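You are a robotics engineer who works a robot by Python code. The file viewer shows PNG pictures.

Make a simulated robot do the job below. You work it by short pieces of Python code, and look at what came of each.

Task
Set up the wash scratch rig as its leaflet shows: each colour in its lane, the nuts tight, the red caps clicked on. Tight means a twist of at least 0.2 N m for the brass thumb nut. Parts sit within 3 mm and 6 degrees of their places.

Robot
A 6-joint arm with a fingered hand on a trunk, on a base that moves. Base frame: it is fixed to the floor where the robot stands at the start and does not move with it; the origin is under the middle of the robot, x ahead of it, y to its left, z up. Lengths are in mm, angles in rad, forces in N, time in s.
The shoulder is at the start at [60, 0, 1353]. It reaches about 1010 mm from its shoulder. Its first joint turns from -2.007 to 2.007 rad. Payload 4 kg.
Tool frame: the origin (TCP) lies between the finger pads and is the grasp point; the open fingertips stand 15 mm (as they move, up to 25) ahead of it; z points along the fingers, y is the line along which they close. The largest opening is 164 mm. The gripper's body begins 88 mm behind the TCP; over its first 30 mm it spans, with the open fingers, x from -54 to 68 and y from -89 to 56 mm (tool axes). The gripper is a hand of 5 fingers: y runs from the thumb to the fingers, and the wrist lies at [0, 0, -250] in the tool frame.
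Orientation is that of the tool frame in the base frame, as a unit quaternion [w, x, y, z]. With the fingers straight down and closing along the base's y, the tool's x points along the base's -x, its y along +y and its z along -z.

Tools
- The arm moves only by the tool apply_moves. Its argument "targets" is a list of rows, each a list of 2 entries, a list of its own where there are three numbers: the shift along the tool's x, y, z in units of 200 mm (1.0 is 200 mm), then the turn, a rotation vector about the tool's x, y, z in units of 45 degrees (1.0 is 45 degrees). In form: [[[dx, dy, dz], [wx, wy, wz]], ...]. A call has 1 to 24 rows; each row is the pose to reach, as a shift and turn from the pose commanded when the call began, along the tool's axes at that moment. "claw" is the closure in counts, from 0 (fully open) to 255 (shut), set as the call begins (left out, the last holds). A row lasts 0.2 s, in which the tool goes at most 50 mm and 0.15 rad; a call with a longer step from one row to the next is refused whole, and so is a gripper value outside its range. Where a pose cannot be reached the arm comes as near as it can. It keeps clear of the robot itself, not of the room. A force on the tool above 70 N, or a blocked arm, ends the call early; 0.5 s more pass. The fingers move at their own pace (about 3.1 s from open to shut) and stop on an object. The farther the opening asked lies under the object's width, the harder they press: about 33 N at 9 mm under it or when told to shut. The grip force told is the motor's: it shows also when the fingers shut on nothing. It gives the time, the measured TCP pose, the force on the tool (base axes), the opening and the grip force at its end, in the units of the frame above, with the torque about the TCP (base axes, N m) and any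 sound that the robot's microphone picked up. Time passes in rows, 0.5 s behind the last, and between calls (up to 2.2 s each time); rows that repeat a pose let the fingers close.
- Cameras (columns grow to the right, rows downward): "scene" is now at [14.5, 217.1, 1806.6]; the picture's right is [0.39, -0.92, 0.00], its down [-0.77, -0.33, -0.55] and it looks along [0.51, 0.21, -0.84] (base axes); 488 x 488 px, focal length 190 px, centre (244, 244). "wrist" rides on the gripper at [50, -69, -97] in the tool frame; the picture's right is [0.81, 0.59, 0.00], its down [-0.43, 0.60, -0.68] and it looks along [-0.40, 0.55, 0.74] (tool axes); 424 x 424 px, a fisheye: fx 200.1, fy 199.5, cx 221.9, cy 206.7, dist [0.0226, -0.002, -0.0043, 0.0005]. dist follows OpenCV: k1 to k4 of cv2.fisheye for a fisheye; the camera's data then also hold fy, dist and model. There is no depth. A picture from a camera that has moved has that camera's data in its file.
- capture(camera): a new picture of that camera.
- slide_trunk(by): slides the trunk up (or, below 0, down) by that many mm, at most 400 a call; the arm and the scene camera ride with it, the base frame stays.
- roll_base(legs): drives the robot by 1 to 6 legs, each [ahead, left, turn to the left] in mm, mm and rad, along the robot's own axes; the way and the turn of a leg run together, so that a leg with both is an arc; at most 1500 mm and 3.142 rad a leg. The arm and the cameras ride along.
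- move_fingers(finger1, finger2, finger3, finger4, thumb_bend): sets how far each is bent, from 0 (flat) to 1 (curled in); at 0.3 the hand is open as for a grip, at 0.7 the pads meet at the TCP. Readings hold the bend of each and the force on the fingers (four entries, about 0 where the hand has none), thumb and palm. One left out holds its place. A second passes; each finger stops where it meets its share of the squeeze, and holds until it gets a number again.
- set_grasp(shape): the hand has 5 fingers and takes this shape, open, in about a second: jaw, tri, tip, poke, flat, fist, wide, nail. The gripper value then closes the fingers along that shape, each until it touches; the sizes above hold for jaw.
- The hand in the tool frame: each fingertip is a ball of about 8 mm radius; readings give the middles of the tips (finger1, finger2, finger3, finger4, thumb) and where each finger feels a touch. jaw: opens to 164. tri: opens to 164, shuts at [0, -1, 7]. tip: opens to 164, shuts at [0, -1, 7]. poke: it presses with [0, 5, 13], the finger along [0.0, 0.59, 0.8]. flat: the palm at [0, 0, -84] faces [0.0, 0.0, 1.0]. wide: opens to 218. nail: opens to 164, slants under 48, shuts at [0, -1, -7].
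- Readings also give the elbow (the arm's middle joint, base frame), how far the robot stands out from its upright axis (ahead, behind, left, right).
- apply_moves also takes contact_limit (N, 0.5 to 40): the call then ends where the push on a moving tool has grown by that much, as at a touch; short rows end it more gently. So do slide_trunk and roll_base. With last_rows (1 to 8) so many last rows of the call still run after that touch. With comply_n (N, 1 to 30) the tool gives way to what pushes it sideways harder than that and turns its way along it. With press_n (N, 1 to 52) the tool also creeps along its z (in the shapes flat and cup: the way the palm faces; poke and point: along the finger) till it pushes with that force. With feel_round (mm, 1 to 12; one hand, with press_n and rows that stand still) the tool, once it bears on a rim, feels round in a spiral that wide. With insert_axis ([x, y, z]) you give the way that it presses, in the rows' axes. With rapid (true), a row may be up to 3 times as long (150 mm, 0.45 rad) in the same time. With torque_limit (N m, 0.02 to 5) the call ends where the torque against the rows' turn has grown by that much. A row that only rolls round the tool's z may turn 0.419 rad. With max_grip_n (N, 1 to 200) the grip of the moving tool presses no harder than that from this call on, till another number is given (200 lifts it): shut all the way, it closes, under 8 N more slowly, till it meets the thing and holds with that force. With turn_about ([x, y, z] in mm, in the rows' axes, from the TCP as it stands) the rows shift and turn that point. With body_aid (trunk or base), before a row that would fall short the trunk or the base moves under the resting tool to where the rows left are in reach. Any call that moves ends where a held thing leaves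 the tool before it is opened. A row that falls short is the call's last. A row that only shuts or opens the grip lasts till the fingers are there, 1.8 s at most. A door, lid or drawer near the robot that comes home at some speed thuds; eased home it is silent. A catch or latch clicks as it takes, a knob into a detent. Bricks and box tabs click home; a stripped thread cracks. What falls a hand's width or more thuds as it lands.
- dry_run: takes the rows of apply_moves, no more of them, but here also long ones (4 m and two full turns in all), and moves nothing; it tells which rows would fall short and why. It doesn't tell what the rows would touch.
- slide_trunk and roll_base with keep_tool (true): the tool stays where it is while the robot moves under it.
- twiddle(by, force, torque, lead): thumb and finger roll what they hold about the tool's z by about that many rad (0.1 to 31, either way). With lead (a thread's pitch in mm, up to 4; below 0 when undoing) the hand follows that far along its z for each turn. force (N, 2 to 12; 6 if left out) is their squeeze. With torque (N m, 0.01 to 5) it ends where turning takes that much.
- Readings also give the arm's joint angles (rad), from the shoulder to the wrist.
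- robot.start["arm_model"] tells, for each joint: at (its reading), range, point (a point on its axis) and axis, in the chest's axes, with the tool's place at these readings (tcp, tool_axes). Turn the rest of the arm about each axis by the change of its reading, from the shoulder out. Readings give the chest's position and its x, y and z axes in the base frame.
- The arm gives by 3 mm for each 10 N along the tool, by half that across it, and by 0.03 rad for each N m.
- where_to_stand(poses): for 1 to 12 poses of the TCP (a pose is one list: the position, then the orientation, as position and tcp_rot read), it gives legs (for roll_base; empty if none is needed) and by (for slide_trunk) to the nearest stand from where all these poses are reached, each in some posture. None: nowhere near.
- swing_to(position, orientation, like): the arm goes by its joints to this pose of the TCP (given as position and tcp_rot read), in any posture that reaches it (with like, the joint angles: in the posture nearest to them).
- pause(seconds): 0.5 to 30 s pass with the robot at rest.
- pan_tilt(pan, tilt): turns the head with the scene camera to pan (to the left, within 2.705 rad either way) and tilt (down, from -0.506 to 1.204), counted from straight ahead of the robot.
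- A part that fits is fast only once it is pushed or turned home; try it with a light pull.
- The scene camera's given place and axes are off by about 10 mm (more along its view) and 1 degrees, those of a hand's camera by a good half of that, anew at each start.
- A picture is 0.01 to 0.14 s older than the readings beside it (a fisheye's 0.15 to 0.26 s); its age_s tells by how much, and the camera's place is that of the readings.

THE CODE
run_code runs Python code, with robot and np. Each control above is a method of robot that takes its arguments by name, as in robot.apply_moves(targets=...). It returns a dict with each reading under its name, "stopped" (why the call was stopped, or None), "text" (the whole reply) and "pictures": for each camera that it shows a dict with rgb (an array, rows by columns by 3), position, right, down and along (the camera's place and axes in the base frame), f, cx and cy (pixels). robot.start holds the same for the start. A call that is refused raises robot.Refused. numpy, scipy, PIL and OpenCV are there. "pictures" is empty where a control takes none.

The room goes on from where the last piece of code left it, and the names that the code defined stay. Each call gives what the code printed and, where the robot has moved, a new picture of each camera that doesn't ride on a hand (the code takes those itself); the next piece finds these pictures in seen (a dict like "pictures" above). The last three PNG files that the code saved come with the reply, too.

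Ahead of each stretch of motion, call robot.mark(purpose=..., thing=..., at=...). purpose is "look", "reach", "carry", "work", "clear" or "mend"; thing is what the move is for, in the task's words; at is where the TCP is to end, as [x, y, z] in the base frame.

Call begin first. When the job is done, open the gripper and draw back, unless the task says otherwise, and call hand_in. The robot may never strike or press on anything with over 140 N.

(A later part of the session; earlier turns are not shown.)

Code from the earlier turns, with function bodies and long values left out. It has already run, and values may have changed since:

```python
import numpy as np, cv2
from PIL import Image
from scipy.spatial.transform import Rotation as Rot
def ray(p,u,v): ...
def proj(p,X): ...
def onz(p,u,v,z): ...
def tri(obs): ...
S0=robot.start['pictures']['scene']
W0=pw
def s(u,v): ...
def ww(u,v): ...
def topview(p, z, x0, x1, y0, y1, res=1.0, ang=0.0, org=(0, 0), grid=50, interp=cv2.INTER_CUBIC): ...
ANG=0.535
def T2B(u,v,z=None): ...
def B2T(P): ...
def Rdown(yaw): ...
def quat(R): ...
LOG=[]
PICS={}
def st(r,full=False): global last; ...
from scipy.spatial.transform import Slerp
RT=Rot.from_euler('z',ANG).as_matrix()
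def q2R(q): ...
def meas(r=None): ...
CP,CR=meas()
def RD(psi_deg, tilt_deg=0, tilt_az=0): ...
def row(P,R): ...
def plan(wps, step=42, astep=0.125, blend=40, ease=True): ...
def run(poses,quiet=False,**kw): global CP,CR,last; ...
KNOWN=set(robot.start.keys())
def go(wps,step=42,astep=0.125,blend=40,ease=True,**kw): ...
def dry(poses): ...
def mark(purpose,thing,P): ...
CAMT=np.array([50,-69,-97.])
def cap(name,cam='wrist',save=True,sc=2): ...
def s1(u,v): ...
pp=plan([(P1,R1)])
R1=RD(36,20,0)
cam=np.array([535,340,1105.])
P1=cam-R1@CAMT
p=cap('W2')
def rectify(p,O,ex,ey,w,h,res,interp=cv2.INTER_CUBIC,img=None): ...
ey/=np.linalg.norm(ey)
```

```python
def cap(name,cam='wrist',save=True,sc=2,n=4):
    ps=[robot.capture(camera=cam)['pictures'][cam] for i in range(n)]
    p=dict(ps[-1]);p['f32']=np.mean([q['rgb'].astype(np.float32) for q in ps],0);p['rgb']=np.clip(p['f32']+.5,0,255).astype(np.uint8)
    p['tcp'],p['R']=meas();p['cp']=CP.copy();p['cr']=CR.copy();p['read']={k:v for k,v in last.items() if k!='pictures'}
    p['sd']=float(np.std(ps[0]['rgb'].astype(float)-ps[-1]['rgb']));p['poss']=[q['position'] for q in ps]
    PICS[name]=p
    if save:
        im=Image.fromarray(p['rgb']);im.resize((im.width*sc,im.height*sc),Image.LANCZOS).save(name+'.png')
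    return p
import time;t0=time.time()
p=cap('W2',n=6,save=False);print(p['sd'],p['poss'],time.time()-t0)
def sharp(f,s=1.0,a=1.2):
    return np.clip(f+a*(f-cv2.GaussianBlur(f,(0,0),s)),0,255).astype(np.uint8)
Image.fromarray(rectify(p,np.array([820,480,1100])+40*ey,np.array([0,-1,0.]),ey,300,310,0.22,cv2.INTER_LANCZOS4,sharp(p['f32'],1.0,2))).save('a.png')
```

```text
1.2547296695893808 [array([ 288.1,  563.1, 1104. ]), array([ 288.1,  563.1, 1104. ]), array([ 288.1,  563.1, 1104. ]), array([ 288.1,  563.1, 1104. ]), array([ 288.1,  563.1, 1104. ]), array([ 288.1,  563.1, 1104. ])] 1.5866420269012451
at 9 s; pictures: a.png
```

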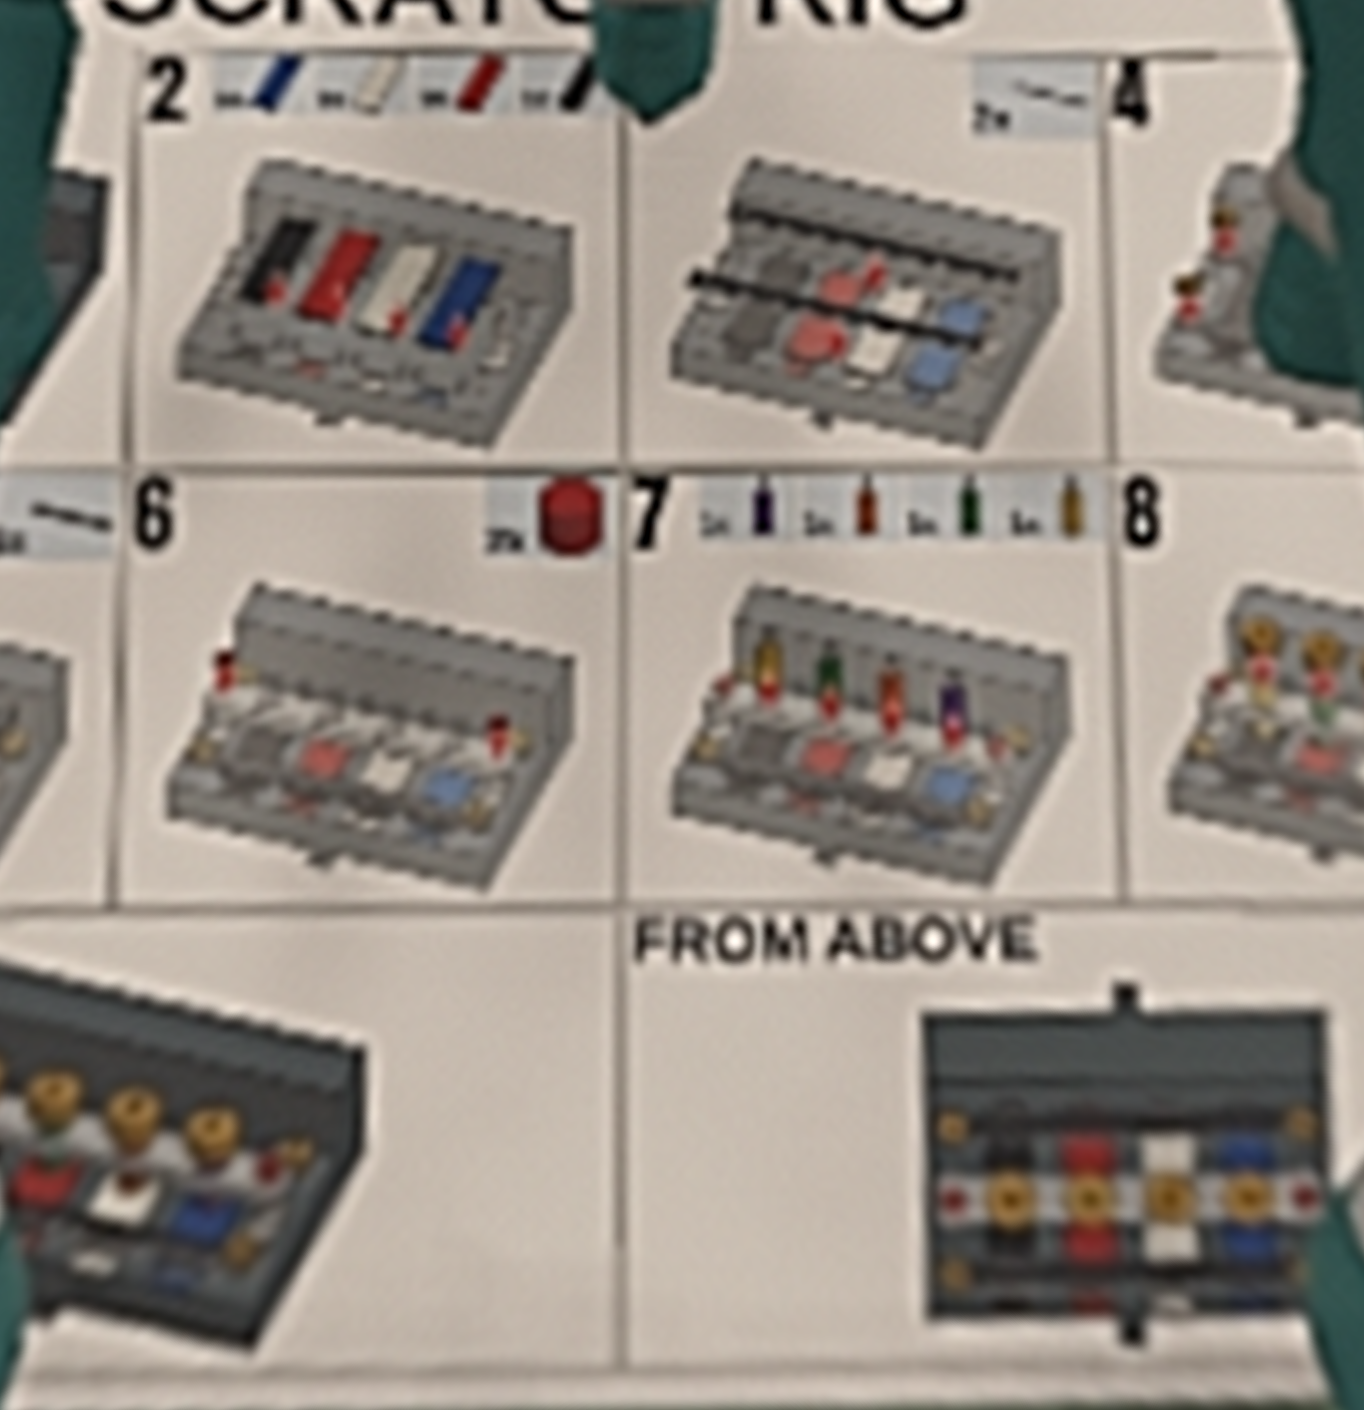

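```python
R2=RD(36,10,0);cam=np.array([555,190,1125.]);P2=cam-R2@CAMT
print(P2)
mark('look','leaflet',P2)
r=st(robot.set_grasp(shape='nail'),True)
go([(P2,R2)])
p=cap('W3')
Image.fromarray(rectify(p,np.array([820,380,1100])+20*ey,np.array([0,-1,0.]),ey,300,310,0.25,cv2.INTER_LANCZOS4,sharp(p['f32'],1.0,2))).save('a.png')
```

```text
[ 655.76  190.11 1044.27]
t 10.0 stop None posT [ 648.97  339.11 1042.2 ] F [-0.1, -0.5, 0.3] Tq [0.02, 0.02, 0.0] w 164.0 gf 0.0
time: 10.0
position: [385.4, 622.6, 1042.2]
tcp_rot: [0.129, 0.197, 0.965, 0.116]
ft_force: [-0.1, -0.5, 0.3]
wrist_torque: [0.02, 0.02, 0.0]
gripper_width: 164.0
finger_force: 0.0
shape: nail
bend: [0.11, 0.3, 0.3, 0.11, 0.22]
finger forces: [0.0, 0.0, 0.0, 0.0, 0.0, 0.0]
fingertips: [[108.3, -34.7, -6.9], [53.2, 72.7, 7.5], [-52.7, 72.9, 7.4], [-107.8, -35.4, -6.7], [0.3, -89.8, 7.3]]
joint angles: [-0.803, 0.531, 0.0, 1.735, -0.414, 0.675, 0.492]
elbow: [244.4, 249.5, 1508.4]
trunk travel left (down, up): [-751.0, 239.0]
robot x, y, heading: [148.1, 7.8, 0.559]
stands out: [625.0, 330.0, 491.0, 308.0]
chest position: [146.9, 11.5, 1222.7]
chest axes: [[0.8487, 0.5288, -0.0011], [-0.5288, 0.8487, -0.0023], [-0.0003, 0.0025, 1.0]]
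head pan, tilt: [-0.25, 0.949]
t 11.7 stop None pos [ 653.63  189.07 1044.6 ] err [-2.13 -1.03  0.33] rerr(deg) [-0.18  0.09 -0.06] F [ 0.07  0.31 -0.1 ] Tq [-0.    0.01 -0.01] w 163.7 gf 0.0
   ["joints allow a turn about the tool's z of: [2.967, -2.967]"]
at 12 s; pictures: scene, W3.png, a.png
```

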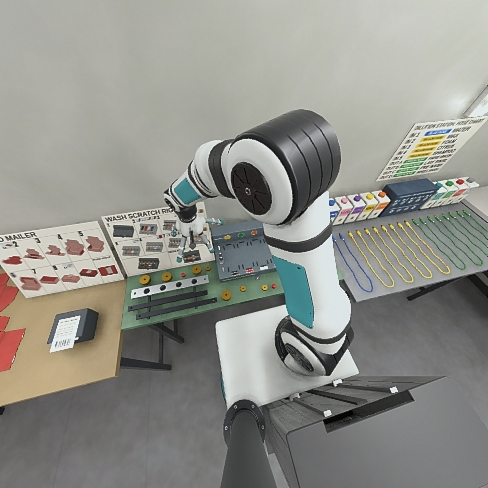

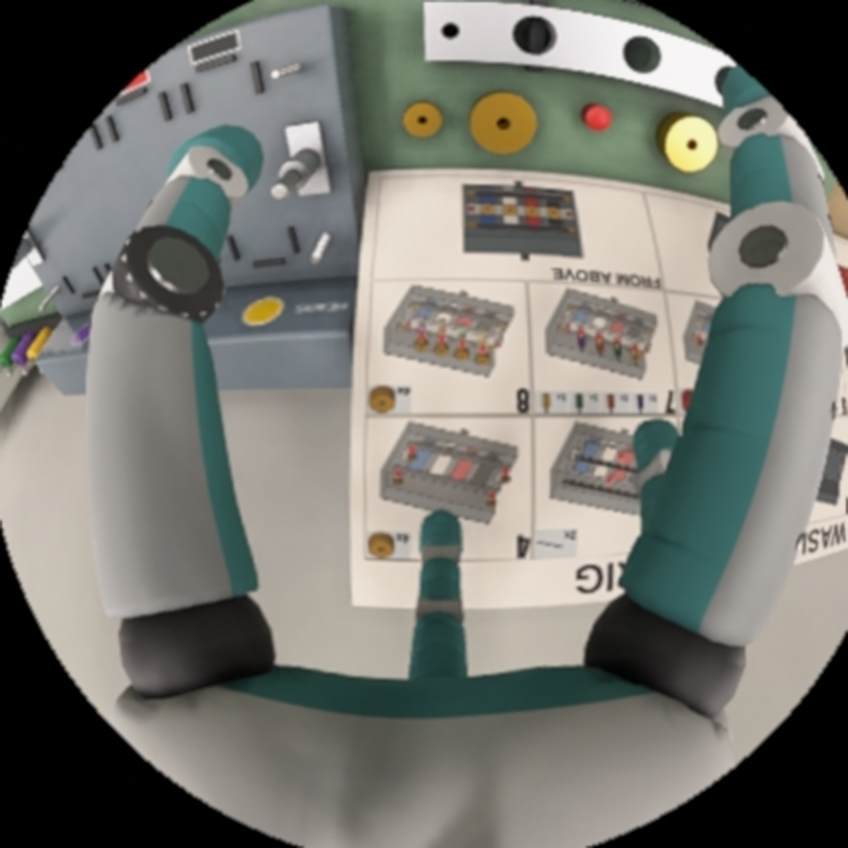

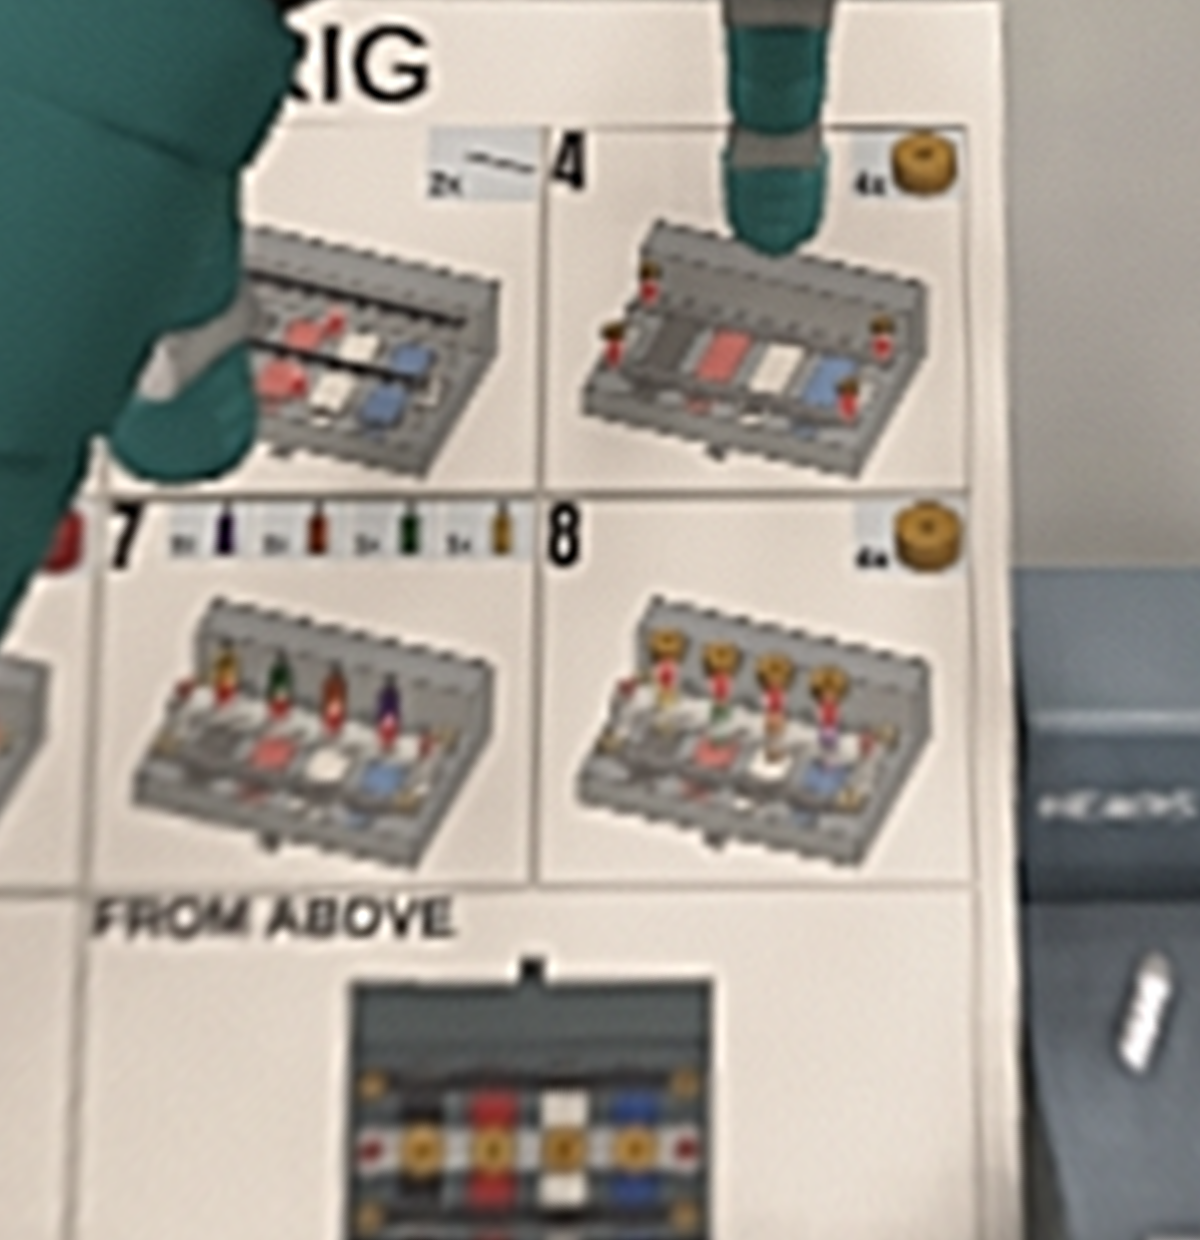

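```python
P3=np.array([620,-40,1000.]);R3=RD(20)
mark('reach','panels',P3)
go([((635,80,1035),RD(28,4,0)),(P3,R3)])
p=cap('W4',sc=3)
```

```text
t 13.9 stop None pos [ 620.19  -41.73 1002.2 ] err [ 0.19 -1.73  2.2 ] rerr(deg) [ 0.09  0.07 -0.06] F [ 0.24  0.21 -0.3 ] Tq [ 0.02 -0.   -0.01] w 163.7 gf 0.0
   ["joints allow a turn about the tool's z of: [3.316, -2.618]"]
at 14 s; pictures: scene, W4.png
```

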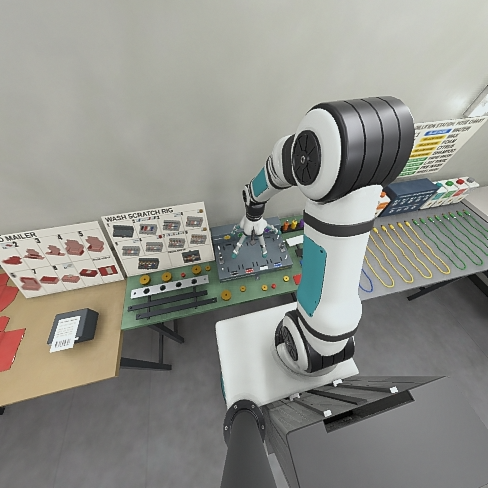

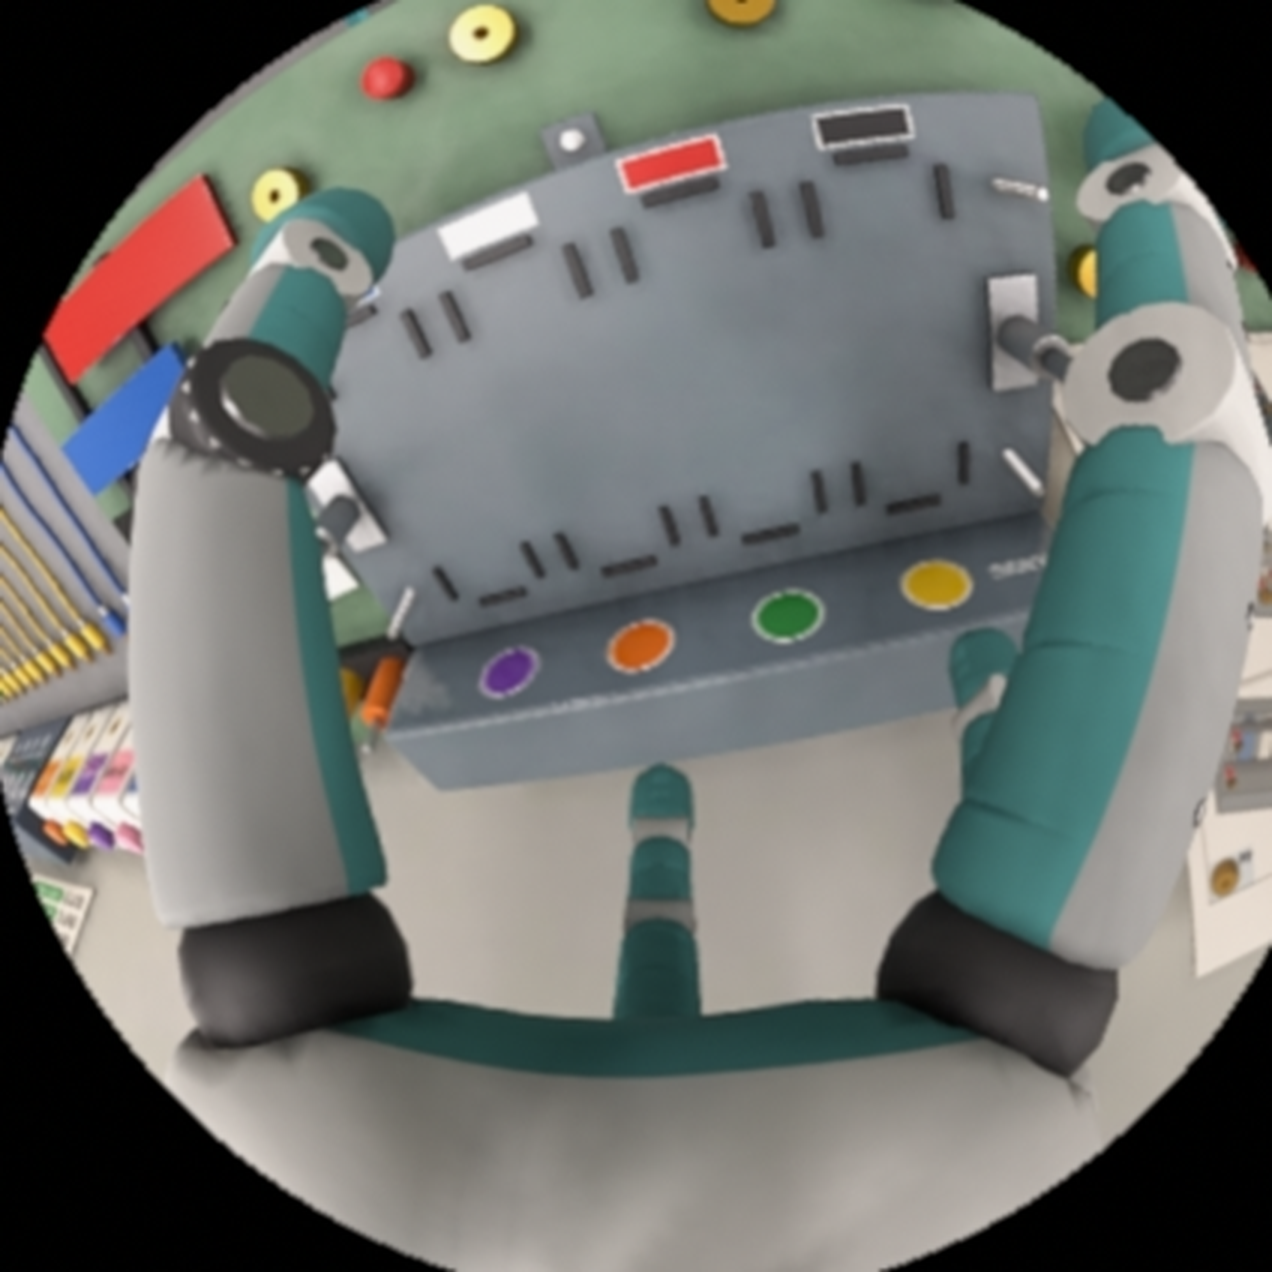

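```python
def TV(p,z,u0,u1,v0,v1,res=0.4,grid=20,img=None,lab=True):
    us=np.arange(u1,u0,-res);vs=np.arange(v1,v0,-res);V,U=np.meshgrid(vs,us)
    P=np.stack([U,V,np.full_like(U,z)],-1)@RT.T
    uv=proj(p,P).astype(np.float32)
    im=np.ascontiguousarray(cv2.remap(p['rgb'] if img is None else img,uv[...,0],uv[...,1],cv2.INTER_CUBIC))
    if grid:
        for x in np.arange(np.ceil(u0/grid)*grid,u1,grid):
            r=int(round((u1-x)/res));cv2.putText(im,'%d'%x,(2,r+4),0,0.4,(255,255,0),1)
            for y in np.arange(np.ceil(v0/grid)*grid,v1,grid):
                cv2.drawMarker(im,(int(round((v1-y)/res)),r),(0,255,255),cv2.MARKER_CROSS,5,1)
        for y in np.arange(np.ceil(v0/grid)*grid,v1,grid):
            cv2.putText(im,'%d'%y,(int(round((v1-y)/res))-14,12),0,0.4,(255,255,0),1)
    return im
def px(n,u,v,sc): return (PICS[n],(u+.5)/sc-.5,(v+.5)/sc-.5)
for nm,obs in [('redlab',[px('W1',620,299,2),px('W4',671,165,3)]),('whitelab',[px('W1',588,231,2),px('W4',488,226,3)]),('blacklab',[px('W1',641,355,2),px('W4',863,126,3),px('W3',215,48,2)]),('yel',[px('W1',480,458,2),px('W4',937,584,3),px('W3',263,310,2)]),('nut',[px('W1',586,86,2),px('W4',274,195,3)])]:
    X,e=tri(obs);print(nm,B2T(X),e)
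Image.fromarray(np.vstack([TV(PICS[n],855,530,800,-300,140,0.4) for n in ['W1','W4']])).save('a.png')
```

```text
redlab [536.34 -18.66 856.38] [0.7, 0.7]
whitelab [536.49 -91.39 856.43] [0.9, 0.9]
blacklab [535.72  50.67 861.51] [3.8, 2.6, 2.6]
yel [728.3   51.34 894.95] [2.6, 3.4, 3.1]
nut [ 472.88 -191.18  824.62] [1.0, 1.0]
at 14 s; pictures: a.png
```

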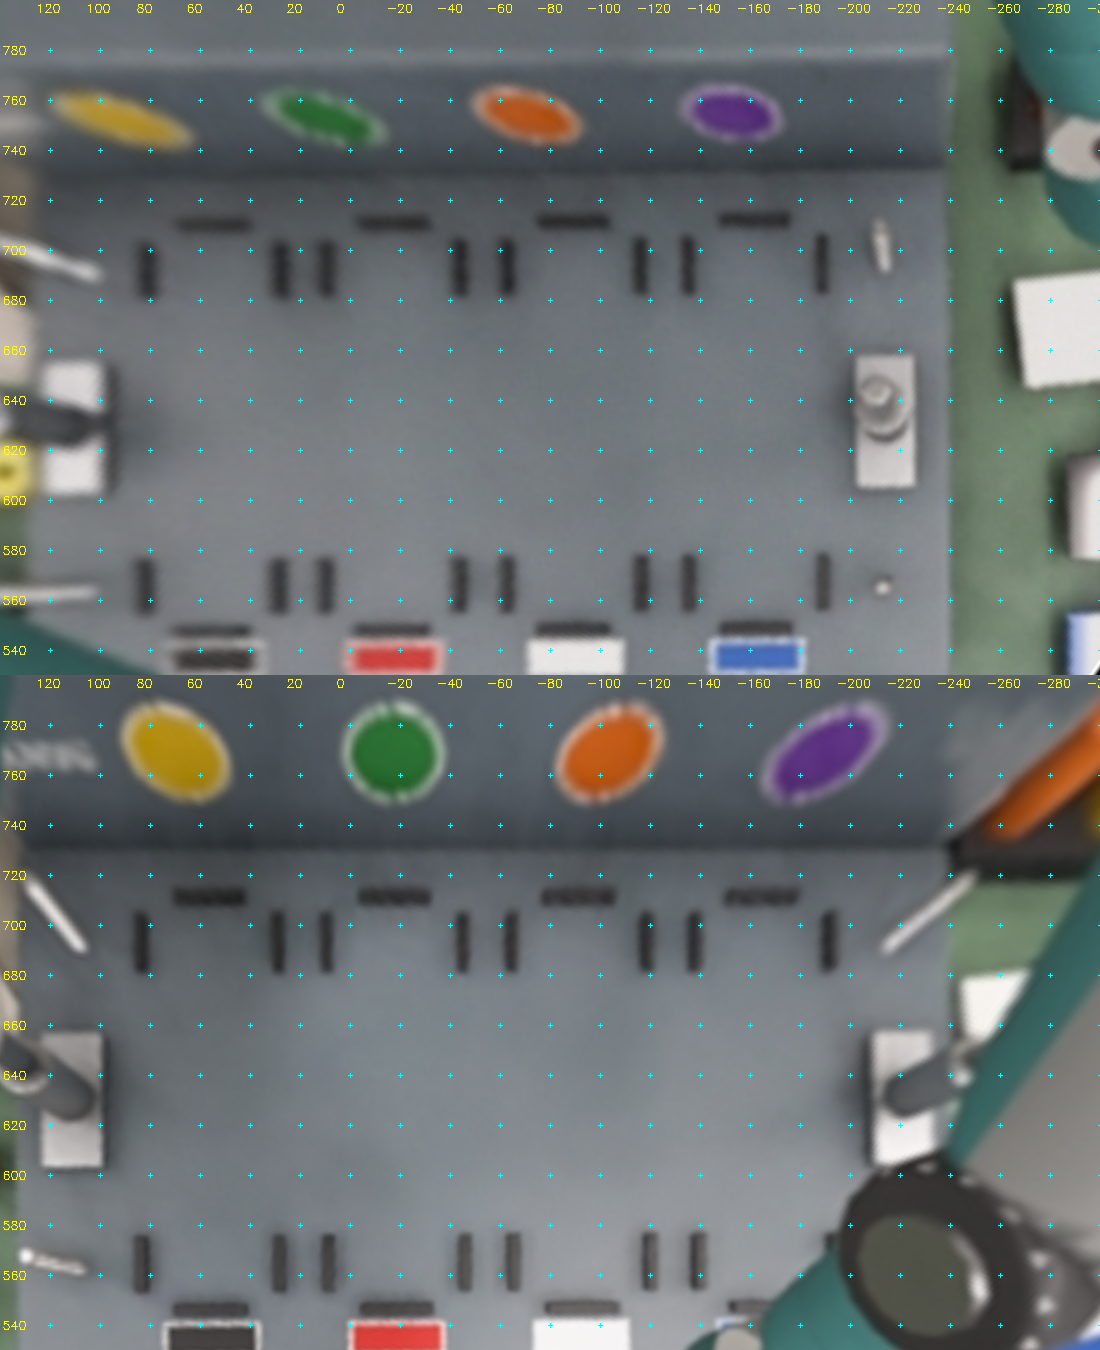

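```python
from scipy.optimize import least_squares
from scipy import ndimage as ndi
HE=np.zeros(6)   # camera-frame correction: t, rotvec
DP={}            # per-view pose correction (table frame t, rotvec about the tcp)
def camT(n,he=None,dp=None):
    p=PICS[n];he=HE if he is None else he
    o=RT.T@np.array(p['position']);M=RT.T@np.stack([p['right'],p['down'],p['along']],1)
    U,_,Vt=np.linalg.svd(M);M=U@Vt
    if p.get('model')=='fisheye':
        o=o+M@he[:3];M=M@Rot.from_rotvec(he[3:]).as_matrix()
    dp=DP.get(n) if dp is None else dp
    if dp is not None:
        c=p.get('tcp',o);D=Rot.from_rotvec(dp[3:]).as_matrix();o=c+D@(o-c)+dp[:3];M=D@M
    return o,M
def V(n,he=None,dp=None):
    o,M=camT(n,he,dp);p=dict(PICS[n]);o=RT@o;M=RT@M
    p['position']=o;p['right'],p['down'],p['along']=M[:,0],M[:,1],M[:,2];return p
def pj(n,X): return proj(V(n),np.asarray(X,float)@RT.T)
def bp(n,u,v,z): return RT.T@onz(V(n),u,v,z)
def triT(obs):
    X,e=tri([(V(n),u,v) for n,u,v in obs]);return RT.T@X,e
OBS={};XYZ={}
def patch(n,X,hu,hv,res=0.25,e1=(1,0,0),e2=(0,1,0)):
    a,b=np.meshgrid(np.arange(-hu,hu+1e-6,res),np.arange(-hv,hv+1e-6,res),indexing='ij')
    P=np.asarray(X,float)+a[...,None]*np.array(e1,float)+b[...,None]*np.array(e2,float)
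    uv=pj(n,P).astype(np.float32);p=PICS[n]
    img=p.get('f32',p['rgb'].astype(np.float32))
    return cv2.remap(img,uv[...,0],uv[...,1],cv2.INTER_CUBIC),P,uv
def blob(n,X,hu,hv,mode='dark',e1=(1,0,0),e2=(0,1,0),it=2,res=0.25):
    X=np.array(X,float)
    for k in range(it):
        im,P,uv=patch(n,X,hu,hv,res,e1,e2)
        if (np.hypot(uv[...,0]-221.9,uv[...,1]-206.7)>222).any() or uv.min()<1 or uv.max()>422: return None
        bd=np.concatenate([im[0],im[-1],im[:,0],im[:,-1]]);bg=np.median(bd,0)
        if mode=='dark': g=bg.mean()-im.mean(-1)
        elif mode=='bright': g=im.mean(-1)-bg.mean()
        elif mode=='sat': g=im.max(-1)-im.min(-1);g=g-np.median(np.r_[g[0],g[-1],g[:,0],g[:,-1]])
        elif mode=='red': g=im[...,0]-im[...,1];g=g-np.median(np.r_[g[0],g[-1],g[:,0],g[:,-1]])
        elif mode=='brass': g=im[...,0]-im[...,2];g=g-np.median(np.r_[g[0],g[-1],g[:,0],g[:,-1]])
        h,w=g.shape;c=g[h//4:3*h//4,w//4:3*w//4];top=np.percentile(c,97)
        if top<10: return None
        lab,nl=ndi.label(g>0.55*top);ids=lab[h//4:3*h//4,w//4:3*w//4];ids=ids[ids>0]
        m=ndi.binary_fill_holes(lab==np.bincount(ids).argmax())
        X=P[m].mean(0);edge=m[0].any() or m[-1].any() or m[:,0].any() or m[:,-1].any()
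    if edge: return None
    return pj(n,X),X,m.sum()*res*res
FEAT={}
lanes=[55,-18,-91,-163.5]
for i,v in enumerate(lanes):
    for j,u in enumerate([566,693]):
        for k,dv in enumerate([26.7,-26.7]): FEAT['g%d%d%d'%(i,j,k)]=((u,v+dv,857),16,8,'dark')
    FEAT['e%d1'%i]=((711,v,857),8,20,'dark')
    FEAT['st%d'%i]=((731,v,894),22,22,'sat',(0,0,1),(0,1,0))
FEAT['lab1']=((536,-18,855),10,24,'sat');FEAT['lab3']=((536,-163.5,855),10,24,'sat')
def detect(n,names=None,show=True,maxd=4):
    got=[]
    for k,f in FEAT.items():
        if names and k not in names: continue
        X0=XYZ.get(k,f[0]);b=blob(n,X0,*f[1:])
        if b is not None and np.linalg.norm(b[1]-X0)<maxd:
            OBS.setdefault(k,{})[n]=b[0];got.append(k)
    return got
def showobs(n,sc=3):
    im=cv2.resize(PICS[n]['rgb'],None,fx=sc,fy=sc,interpolation=cv2.INTER_CUBIC)
    for k,o in OBS.items():
        if n in o:
            c=tuple(int(round((x+.5)*sc-.5)) for x in o[n]);cv2.drawMarker(im,c,(255,0,255),cv2.MARKER_CROSS,7,1);cv2.putText(im,k,(c[0]+5,c[1]),0,0.35,(255,255,0),1)
    return im
for n in ['W1','W3','W4']:
    print(n,detect(n,maxd=7));Image.fromarray(showobs(n)).save('o'+n+'.png')
```

```text
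W1 ['g000', 'g001', 'g010', 'g011', 'e01', 'st0', 'g100', 'g101', 'g110', 'g111', 'e11', 'st1', 'g200', 'g201', 'g210', 'g211', 'e21', 'st2', 'g300', 'g301', 'g310', 'g311', 'e31', 'st3', 'lab1', 'lab3']
W3 ['g310', 'g311', 'e31']
W4 ['g000', 'g001', 'g010', 'g011', 'e01', 'st0', 'g100', 'g101', 'g110', 'g111', 'e11', 'st1', 'g200', 'g201', 'g210', 'g211', 'e21', 'st2', 'g300', 'g310', 'g311', 'e31', 'st3', 'lab1']
at 14 s; pictures: oW1.png, oW3.png, oW4.png
```

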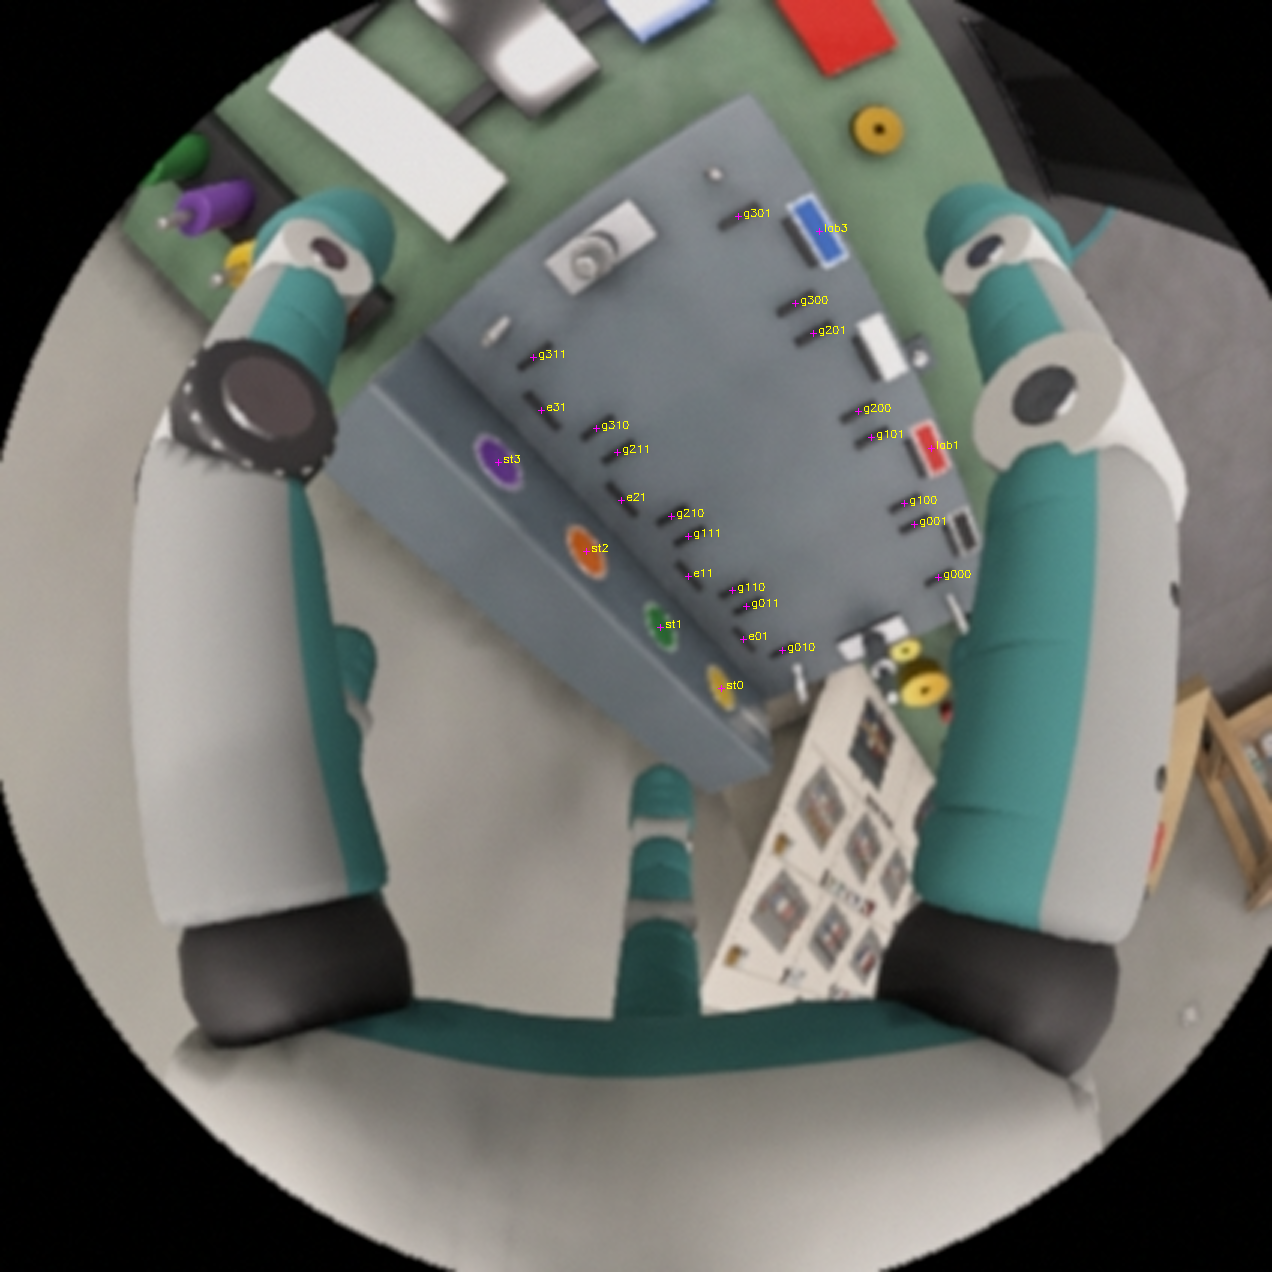

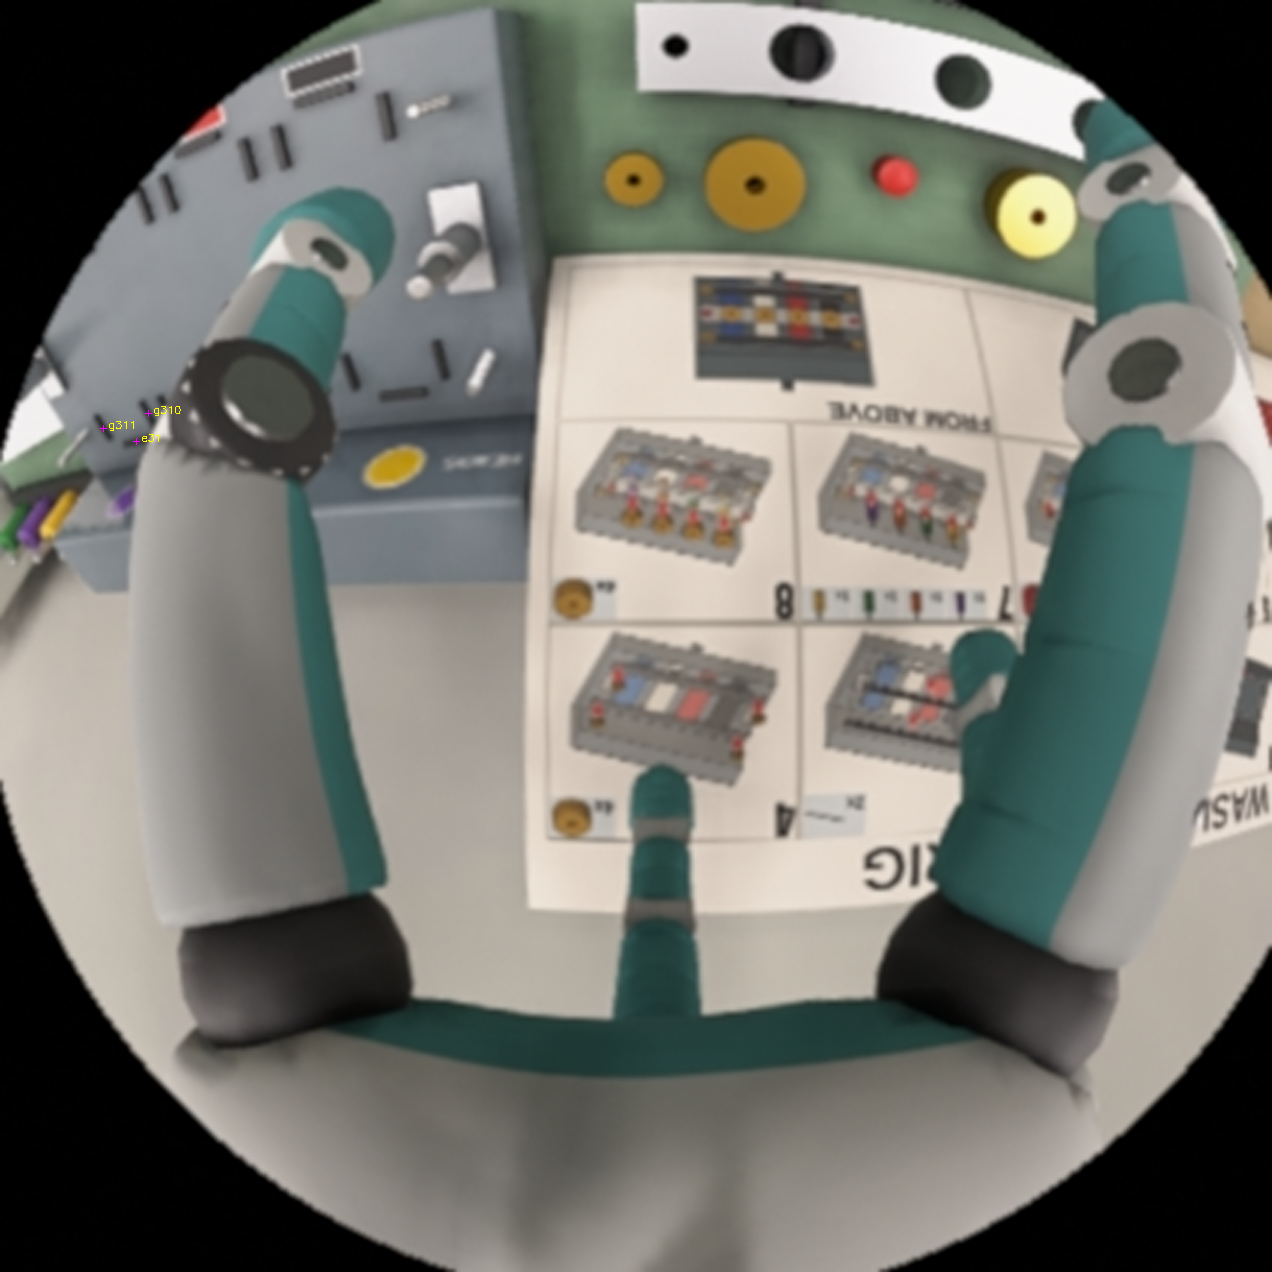

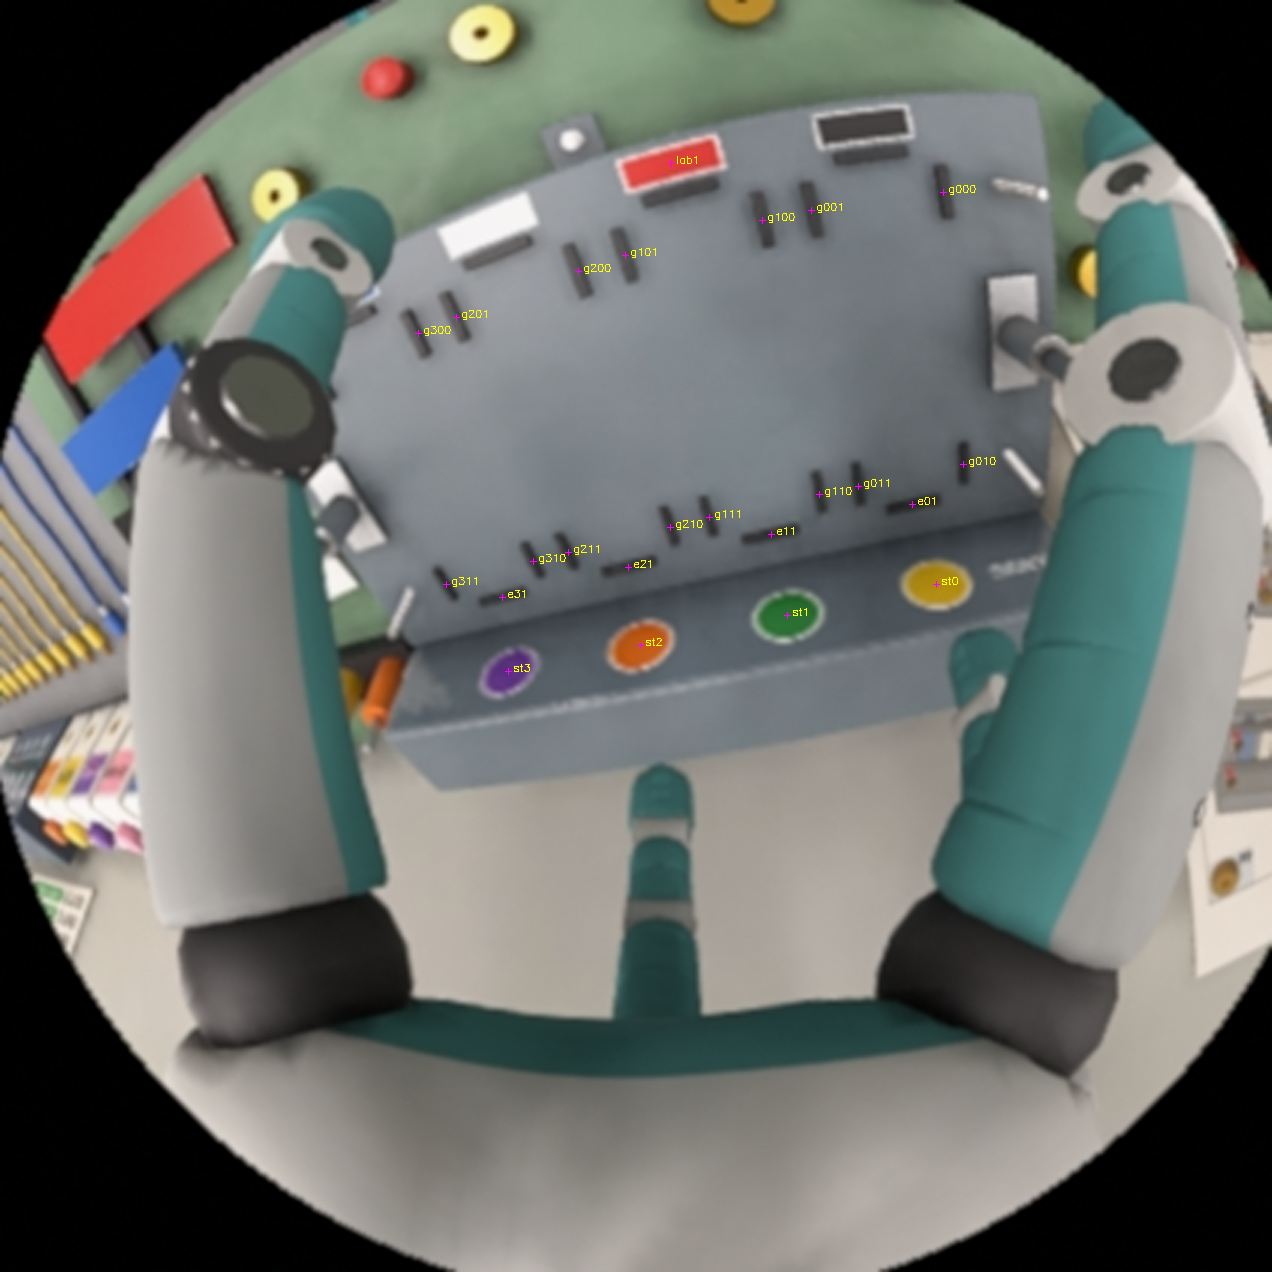

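```python
def seed(k,n,u,v,sc=3,refine=True):
    u=(u+.5)/sc-.5;v=(v+.5)/sc-.5
    if refine and k in FEAT:
        f=FEAT[k];X0=np.array(XYZ.get(k,f[0]),float)
        o,d=ray(V(n),u,v);o=RT.T@o;d=RT.T@d
        nn=np.cross(f[4],f[5]) if len(f)>4 else np.array([0,0,1.])
        X=o+d*((X0-o)@nn)/(d@nn);b=blob(n,X,*f[1:])
        if b is not None and np.linalg.norm(b[0]-(u,v))<2.5: u,v=b[0]
        else: print('no refine',k,n)
    OBS.setdefault(k,{})[n]=np.array([u,v])
for k,u,v in [('g000',387,115),('g001',283,147),('g100',249,159),('g101',169,193),('g200',145,203),('g010',440,359),('g011',351,372),('e01',404,394),('st0',394,466)]: seed(k,'W3',u,v)
FEAT.update({'nA':((473,-191,826),6,6,'dark'),'nB':((452,-75,826),6,6,'dark'),'nD':((612,178,826),6,6,'dark'),'w1':((617,232,832),8,8,'dark'),'w2':((617,375,832),8,8,'dark'),'w3':((625,478,832),8,8,'dark'),'c1':((450,-115,825),16,16,'red'),'c2':((605,300,825),16,16,'red'),'bh0':((555,195,830),9,9,'dark'),'bh1':((555,245,830),17,17,'dark'),'bh2':((555,318,830),17,17,'dark')})
seed('nA','W1',879,129);seed('nA','W4',274,195);seed('nB','W4',481,33);seed('c1','W4',385,78)
for k,u,v in [('nD',633,179),('w1',755,184),('w2',1038,216),('c2',895,176),('bh0',675,45),('bh1',801,52),('bh2',962,81)]: seed(k,'W3',u,v)
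for k,u,v in [('nD',207,111),('w1',272,98),('w2',496,72),('w3',647,103),('c2',373,66),('st1',73,310),('st2',38,319)]: seed(k,'W2',u,v,2)
for k,u,v in [('st3',461,464),('st2',502,474),('st1',539,484),('st0',571,492),('lab3',522,358),('lab1',602,392),('c1',575,308),('nA',523,300),('nB',601,321)]: seed(k,'W0',u,v,2,refine=k[0]!='n')
# leaflet marks seen in W2 and W3
eyl=ey;nl=np.cross([0,1,0],eyl)
def manual(k,obs):
    for n,u,v,sc in obs: seed(k,n,u,v,sc,False)
manual('L1',[('W2',296,257,2),('W3',793,421,3)]);manual('L2',[('W2',294,391,2),('W3',799,623,3)]);manual('L3',[('W2',298,230,2),('W3',787,385,3)]);manual('L4',[('W2',453,135,2),('W3',967,290,3)])
OBS.pop('L4')
ZG={}  # name prefix groups sharing one height
def ba(sp=0.7,sr=0.12,verbose=True,fixHE=False):
    global HE
    ks=[k for k,o in OBS.items() if len(o)>=2];ns=sorted({n for k in ks for n in OBS[k]})
    for k in ks:
        if k not in XYZ: XYZ[k]=triT([(n,*uv) for n,uv in OBS[k].items()])[0]
    idx={n:[i for i,k in enumerate(ks) if n in OBS[k]] for n in ns};ob={n:np.array([OBS[ks[i]][n] for i in idx[n]]) for n in ns}
    gi=[i for i,k in enumerate(ks) if k[0] in 'ge' and k[1].isdigit()]
    base={n:camT(n,np.zeros(6),np.zeros(6)) for n in ns}
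    def un(x): return x[:6]*[1,1,1,.01,.01,.01],x[6:6+6*len(ns)].reshape(-1,6)*[1,1,1,.01,.01,.01],x[6+6*len(ns):].reshape(-1,3)
    def res(x,parts=False):
        he,dp,X=un(x);r=[];Rh=Rot.from_rotvec(he[3:]).as_matrix();Ds=Rot.from_rotvec(dp[:,3:]).as_matrix()
        for j,n in enumerate(ns):
            o,M=base[n];o=o+M@he[:3];M=M@Rh;c=PICS[n].get('tcp',o);o=c+Ds[j]@(o-c)+dp[j,:3];M=Ds[j]@M
            p=dict(PICS[n]);p['position']=o;p['right'],p['down'],p['along']=M.T
            r.append(((proj(p,X[idx[n]])-ob[n])/0.25).ravel())
        if parts: return r
        rr=np.concatenate(r);rr=np.sign(rr)*np.sqrt(2*4*(np.sqrt(1+rr**2/4)-1))
        return np.concatenate([rr,he[:3]/4,he[3:]/np.radians(.6),(dp[:,:3]/sp).ravel(),(dp[:,3:]/np.radians(sr)).ravel(),(X[gi,2]-X[gi,2].mean())/0.1])
    x0=np.concatenate([HE/[1,1,1,.01,.01,.01]]+[DP.get(n,np.zeros(6))/[1,1,1,.01,.01,.01] for n in ns]+[XYZ[k] for k in ks])
    s_=least_squares(res,x0,method='lm',max_nfev=30*len(x0));he,dp,X=un(s_.x);HE=he
    for j,n in enumerate(ns): DP[n]=dp[j]
    for i,k in enumerate(ks): XYZ[k]=X[i]
    cov=np.linalg.inv(s_.jac.T@s_.jac);sd=np.sqrt(np.diag(cov))
    print('HE',he[:3],np.degrees(he[3:]),'sd',sd[:3],np.degrees(sd[3:6]*.01),'cost',s_.cost,'guide z',X[gi,2].mean())
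    if verbose:
        for j,(n,r) in enumerate(zip(ns,res(s_.x,True))):
            e=np.linalg.norm(r.reshape(-1,2),axis=1)*.25
            print(n,len(e),'rms %.2f'%np.sqrt((e**2).mean()),'dp',dp[j,:3],np.degrees(dp[j,3:]),[(ks[idx[n][i]],round(e[i],1)) for i in np.where(e>0.8)[0]])
PICS['W0']['tcp']=RT.T@np.array(robot.start['position'])
ba()
for k in XYZ: print(k,XYZ[k])
```

```text
no refine g101 W3
no refine g200 W3
HE [2.08 0.96 2.24] [-0.71 -0.06 -0.29] sd [1.15 2.38 2.44] [0.11 0.12 0.13] cost 20.16285800212882 guide z 865.7995395529498
W0 9 rms 0.21 dp [ 0.08 -0.18 -0.15] [-0.06  0.02 -0.03] []
W1 26 rms 0.15 dp [-0.15 -0.   -0.14] [ 0.06  0.01 -0.  ] []
W2 9 rms 0.10 dp [-0.12 -0.15  0.14] [-0.05  0.   -0.05] []
W3 19 rms 0.19 dp [0.33 0.17 0.42] [ 0.03 -0.08  0.06] []
W4 27 rms 0.13 dp [-0.13  0.16 -0.27] [0.03 0.04 0.01] []
g000 [567.81  77.81 865.8 ]
g001 [568.29  25.84 865.79]
g010 [690.86  78.91 865.81]
g011 [691.84  27.08 865.8 ]
e01 [708.47  52.96 865.77]
st0 [729.83  53.32 900.1 ]
g100 [568.59   7.35 865.81]
g101 [569.04 -44.6  865.81]
g110 [692.2    8.73 865.8 ]
g111 [692.38 -43.54 865.8 ]
e11 [709.24 -17.15 865.79]
st1 [730.66 -17.32 899.93]
g200 [569.2  -62.83 865.8 ]
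g201 [ 569.66 -114.87  865.8 ]
g210 [692.59 -61.97 865.8 ]
g211 [ 692.96 -113.75  865.8 ]
e21 [709.72 -88.09 865.82]
st2 [731.28 -87.55 899.93]
g300 [ 569.92 -133.2   865.8 ]
g310 [ 692.89 -132.36  865.8 ]
g311 [ 693.73 -184.14  865.8 ]
e31 [ 710.42 -158.77  865.81]
st3 [ 731.59 -157.86  900.36]
lab1 [539.92 -18.94 865.36]
lab3 [ 541.48 -159.97  866.56]
nA [ 479.7  -186.97  832.07]
nB [457.77 -72.61 831.41]
c1 [ 457.62 -116.93  832.24]
nD [614.74 173.96 833.45]
w1 [614.43 227.88 840.7 ]
w2 [605.6  368.36 841.97]
c2 [603.23 294.51 833.83]
L1 [699.89 244.01 910.54]
L2 [747.87 244.28 982.79]
L3 [692.1  242.93 892.35]
at 14 s; pictures: none, as the robot has not moved
```

```python
def o3(n,u,v,sc=3): return (n,(u+.5)/sc-.5,(v+.5)/sc-.5)
print('red c1',triT([o3('W1',829,77),o3('W4',236,244),o3('W0',499,294,2)]))
print('red c2',triT([o3('W1',897,45),o3('W4',205,174),o3('W0',510,268,2)]))
print('blue',triT([o3('W1',640,43),o3('W0',434,323,2)]))
print('white',triT([o3('W1',450,241),o3('W0',411,401,2)]),triT([o3('W1',508,181),o3('W0',418,379,2),o3('W4',358,583)]))
print('bolt',triT([o3('W1',919,357),o3('W4',571,139)]))
Image.fromarray(np.hstack([TV(V(n),828,410,800,-480,-200,0.5) for n in ['W0','W1','W4']])).save('a.png')
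```

```text
red c1 (array([ 487.27, -220.61,  828.75]), [2.1, 1.4, 2.8])
red c2 (array([ 446.  , -222.54,  828.33]), [1.6, 1.6, 1.6])
blue (array([ 555.74, -281.7 ,  839.34]), [2.9, 2.9])
white (array([ 694.6 , -260.11,  839.7 ]), [1.2, 1.2]) (array([ 667.67, -261.57,  833.65]), [15.8, 10.8, 25.5])
bolt (array([517.14, -54.58, 824.63]), [0.1, 0.1])
at 14 s; pictures: a.png
```

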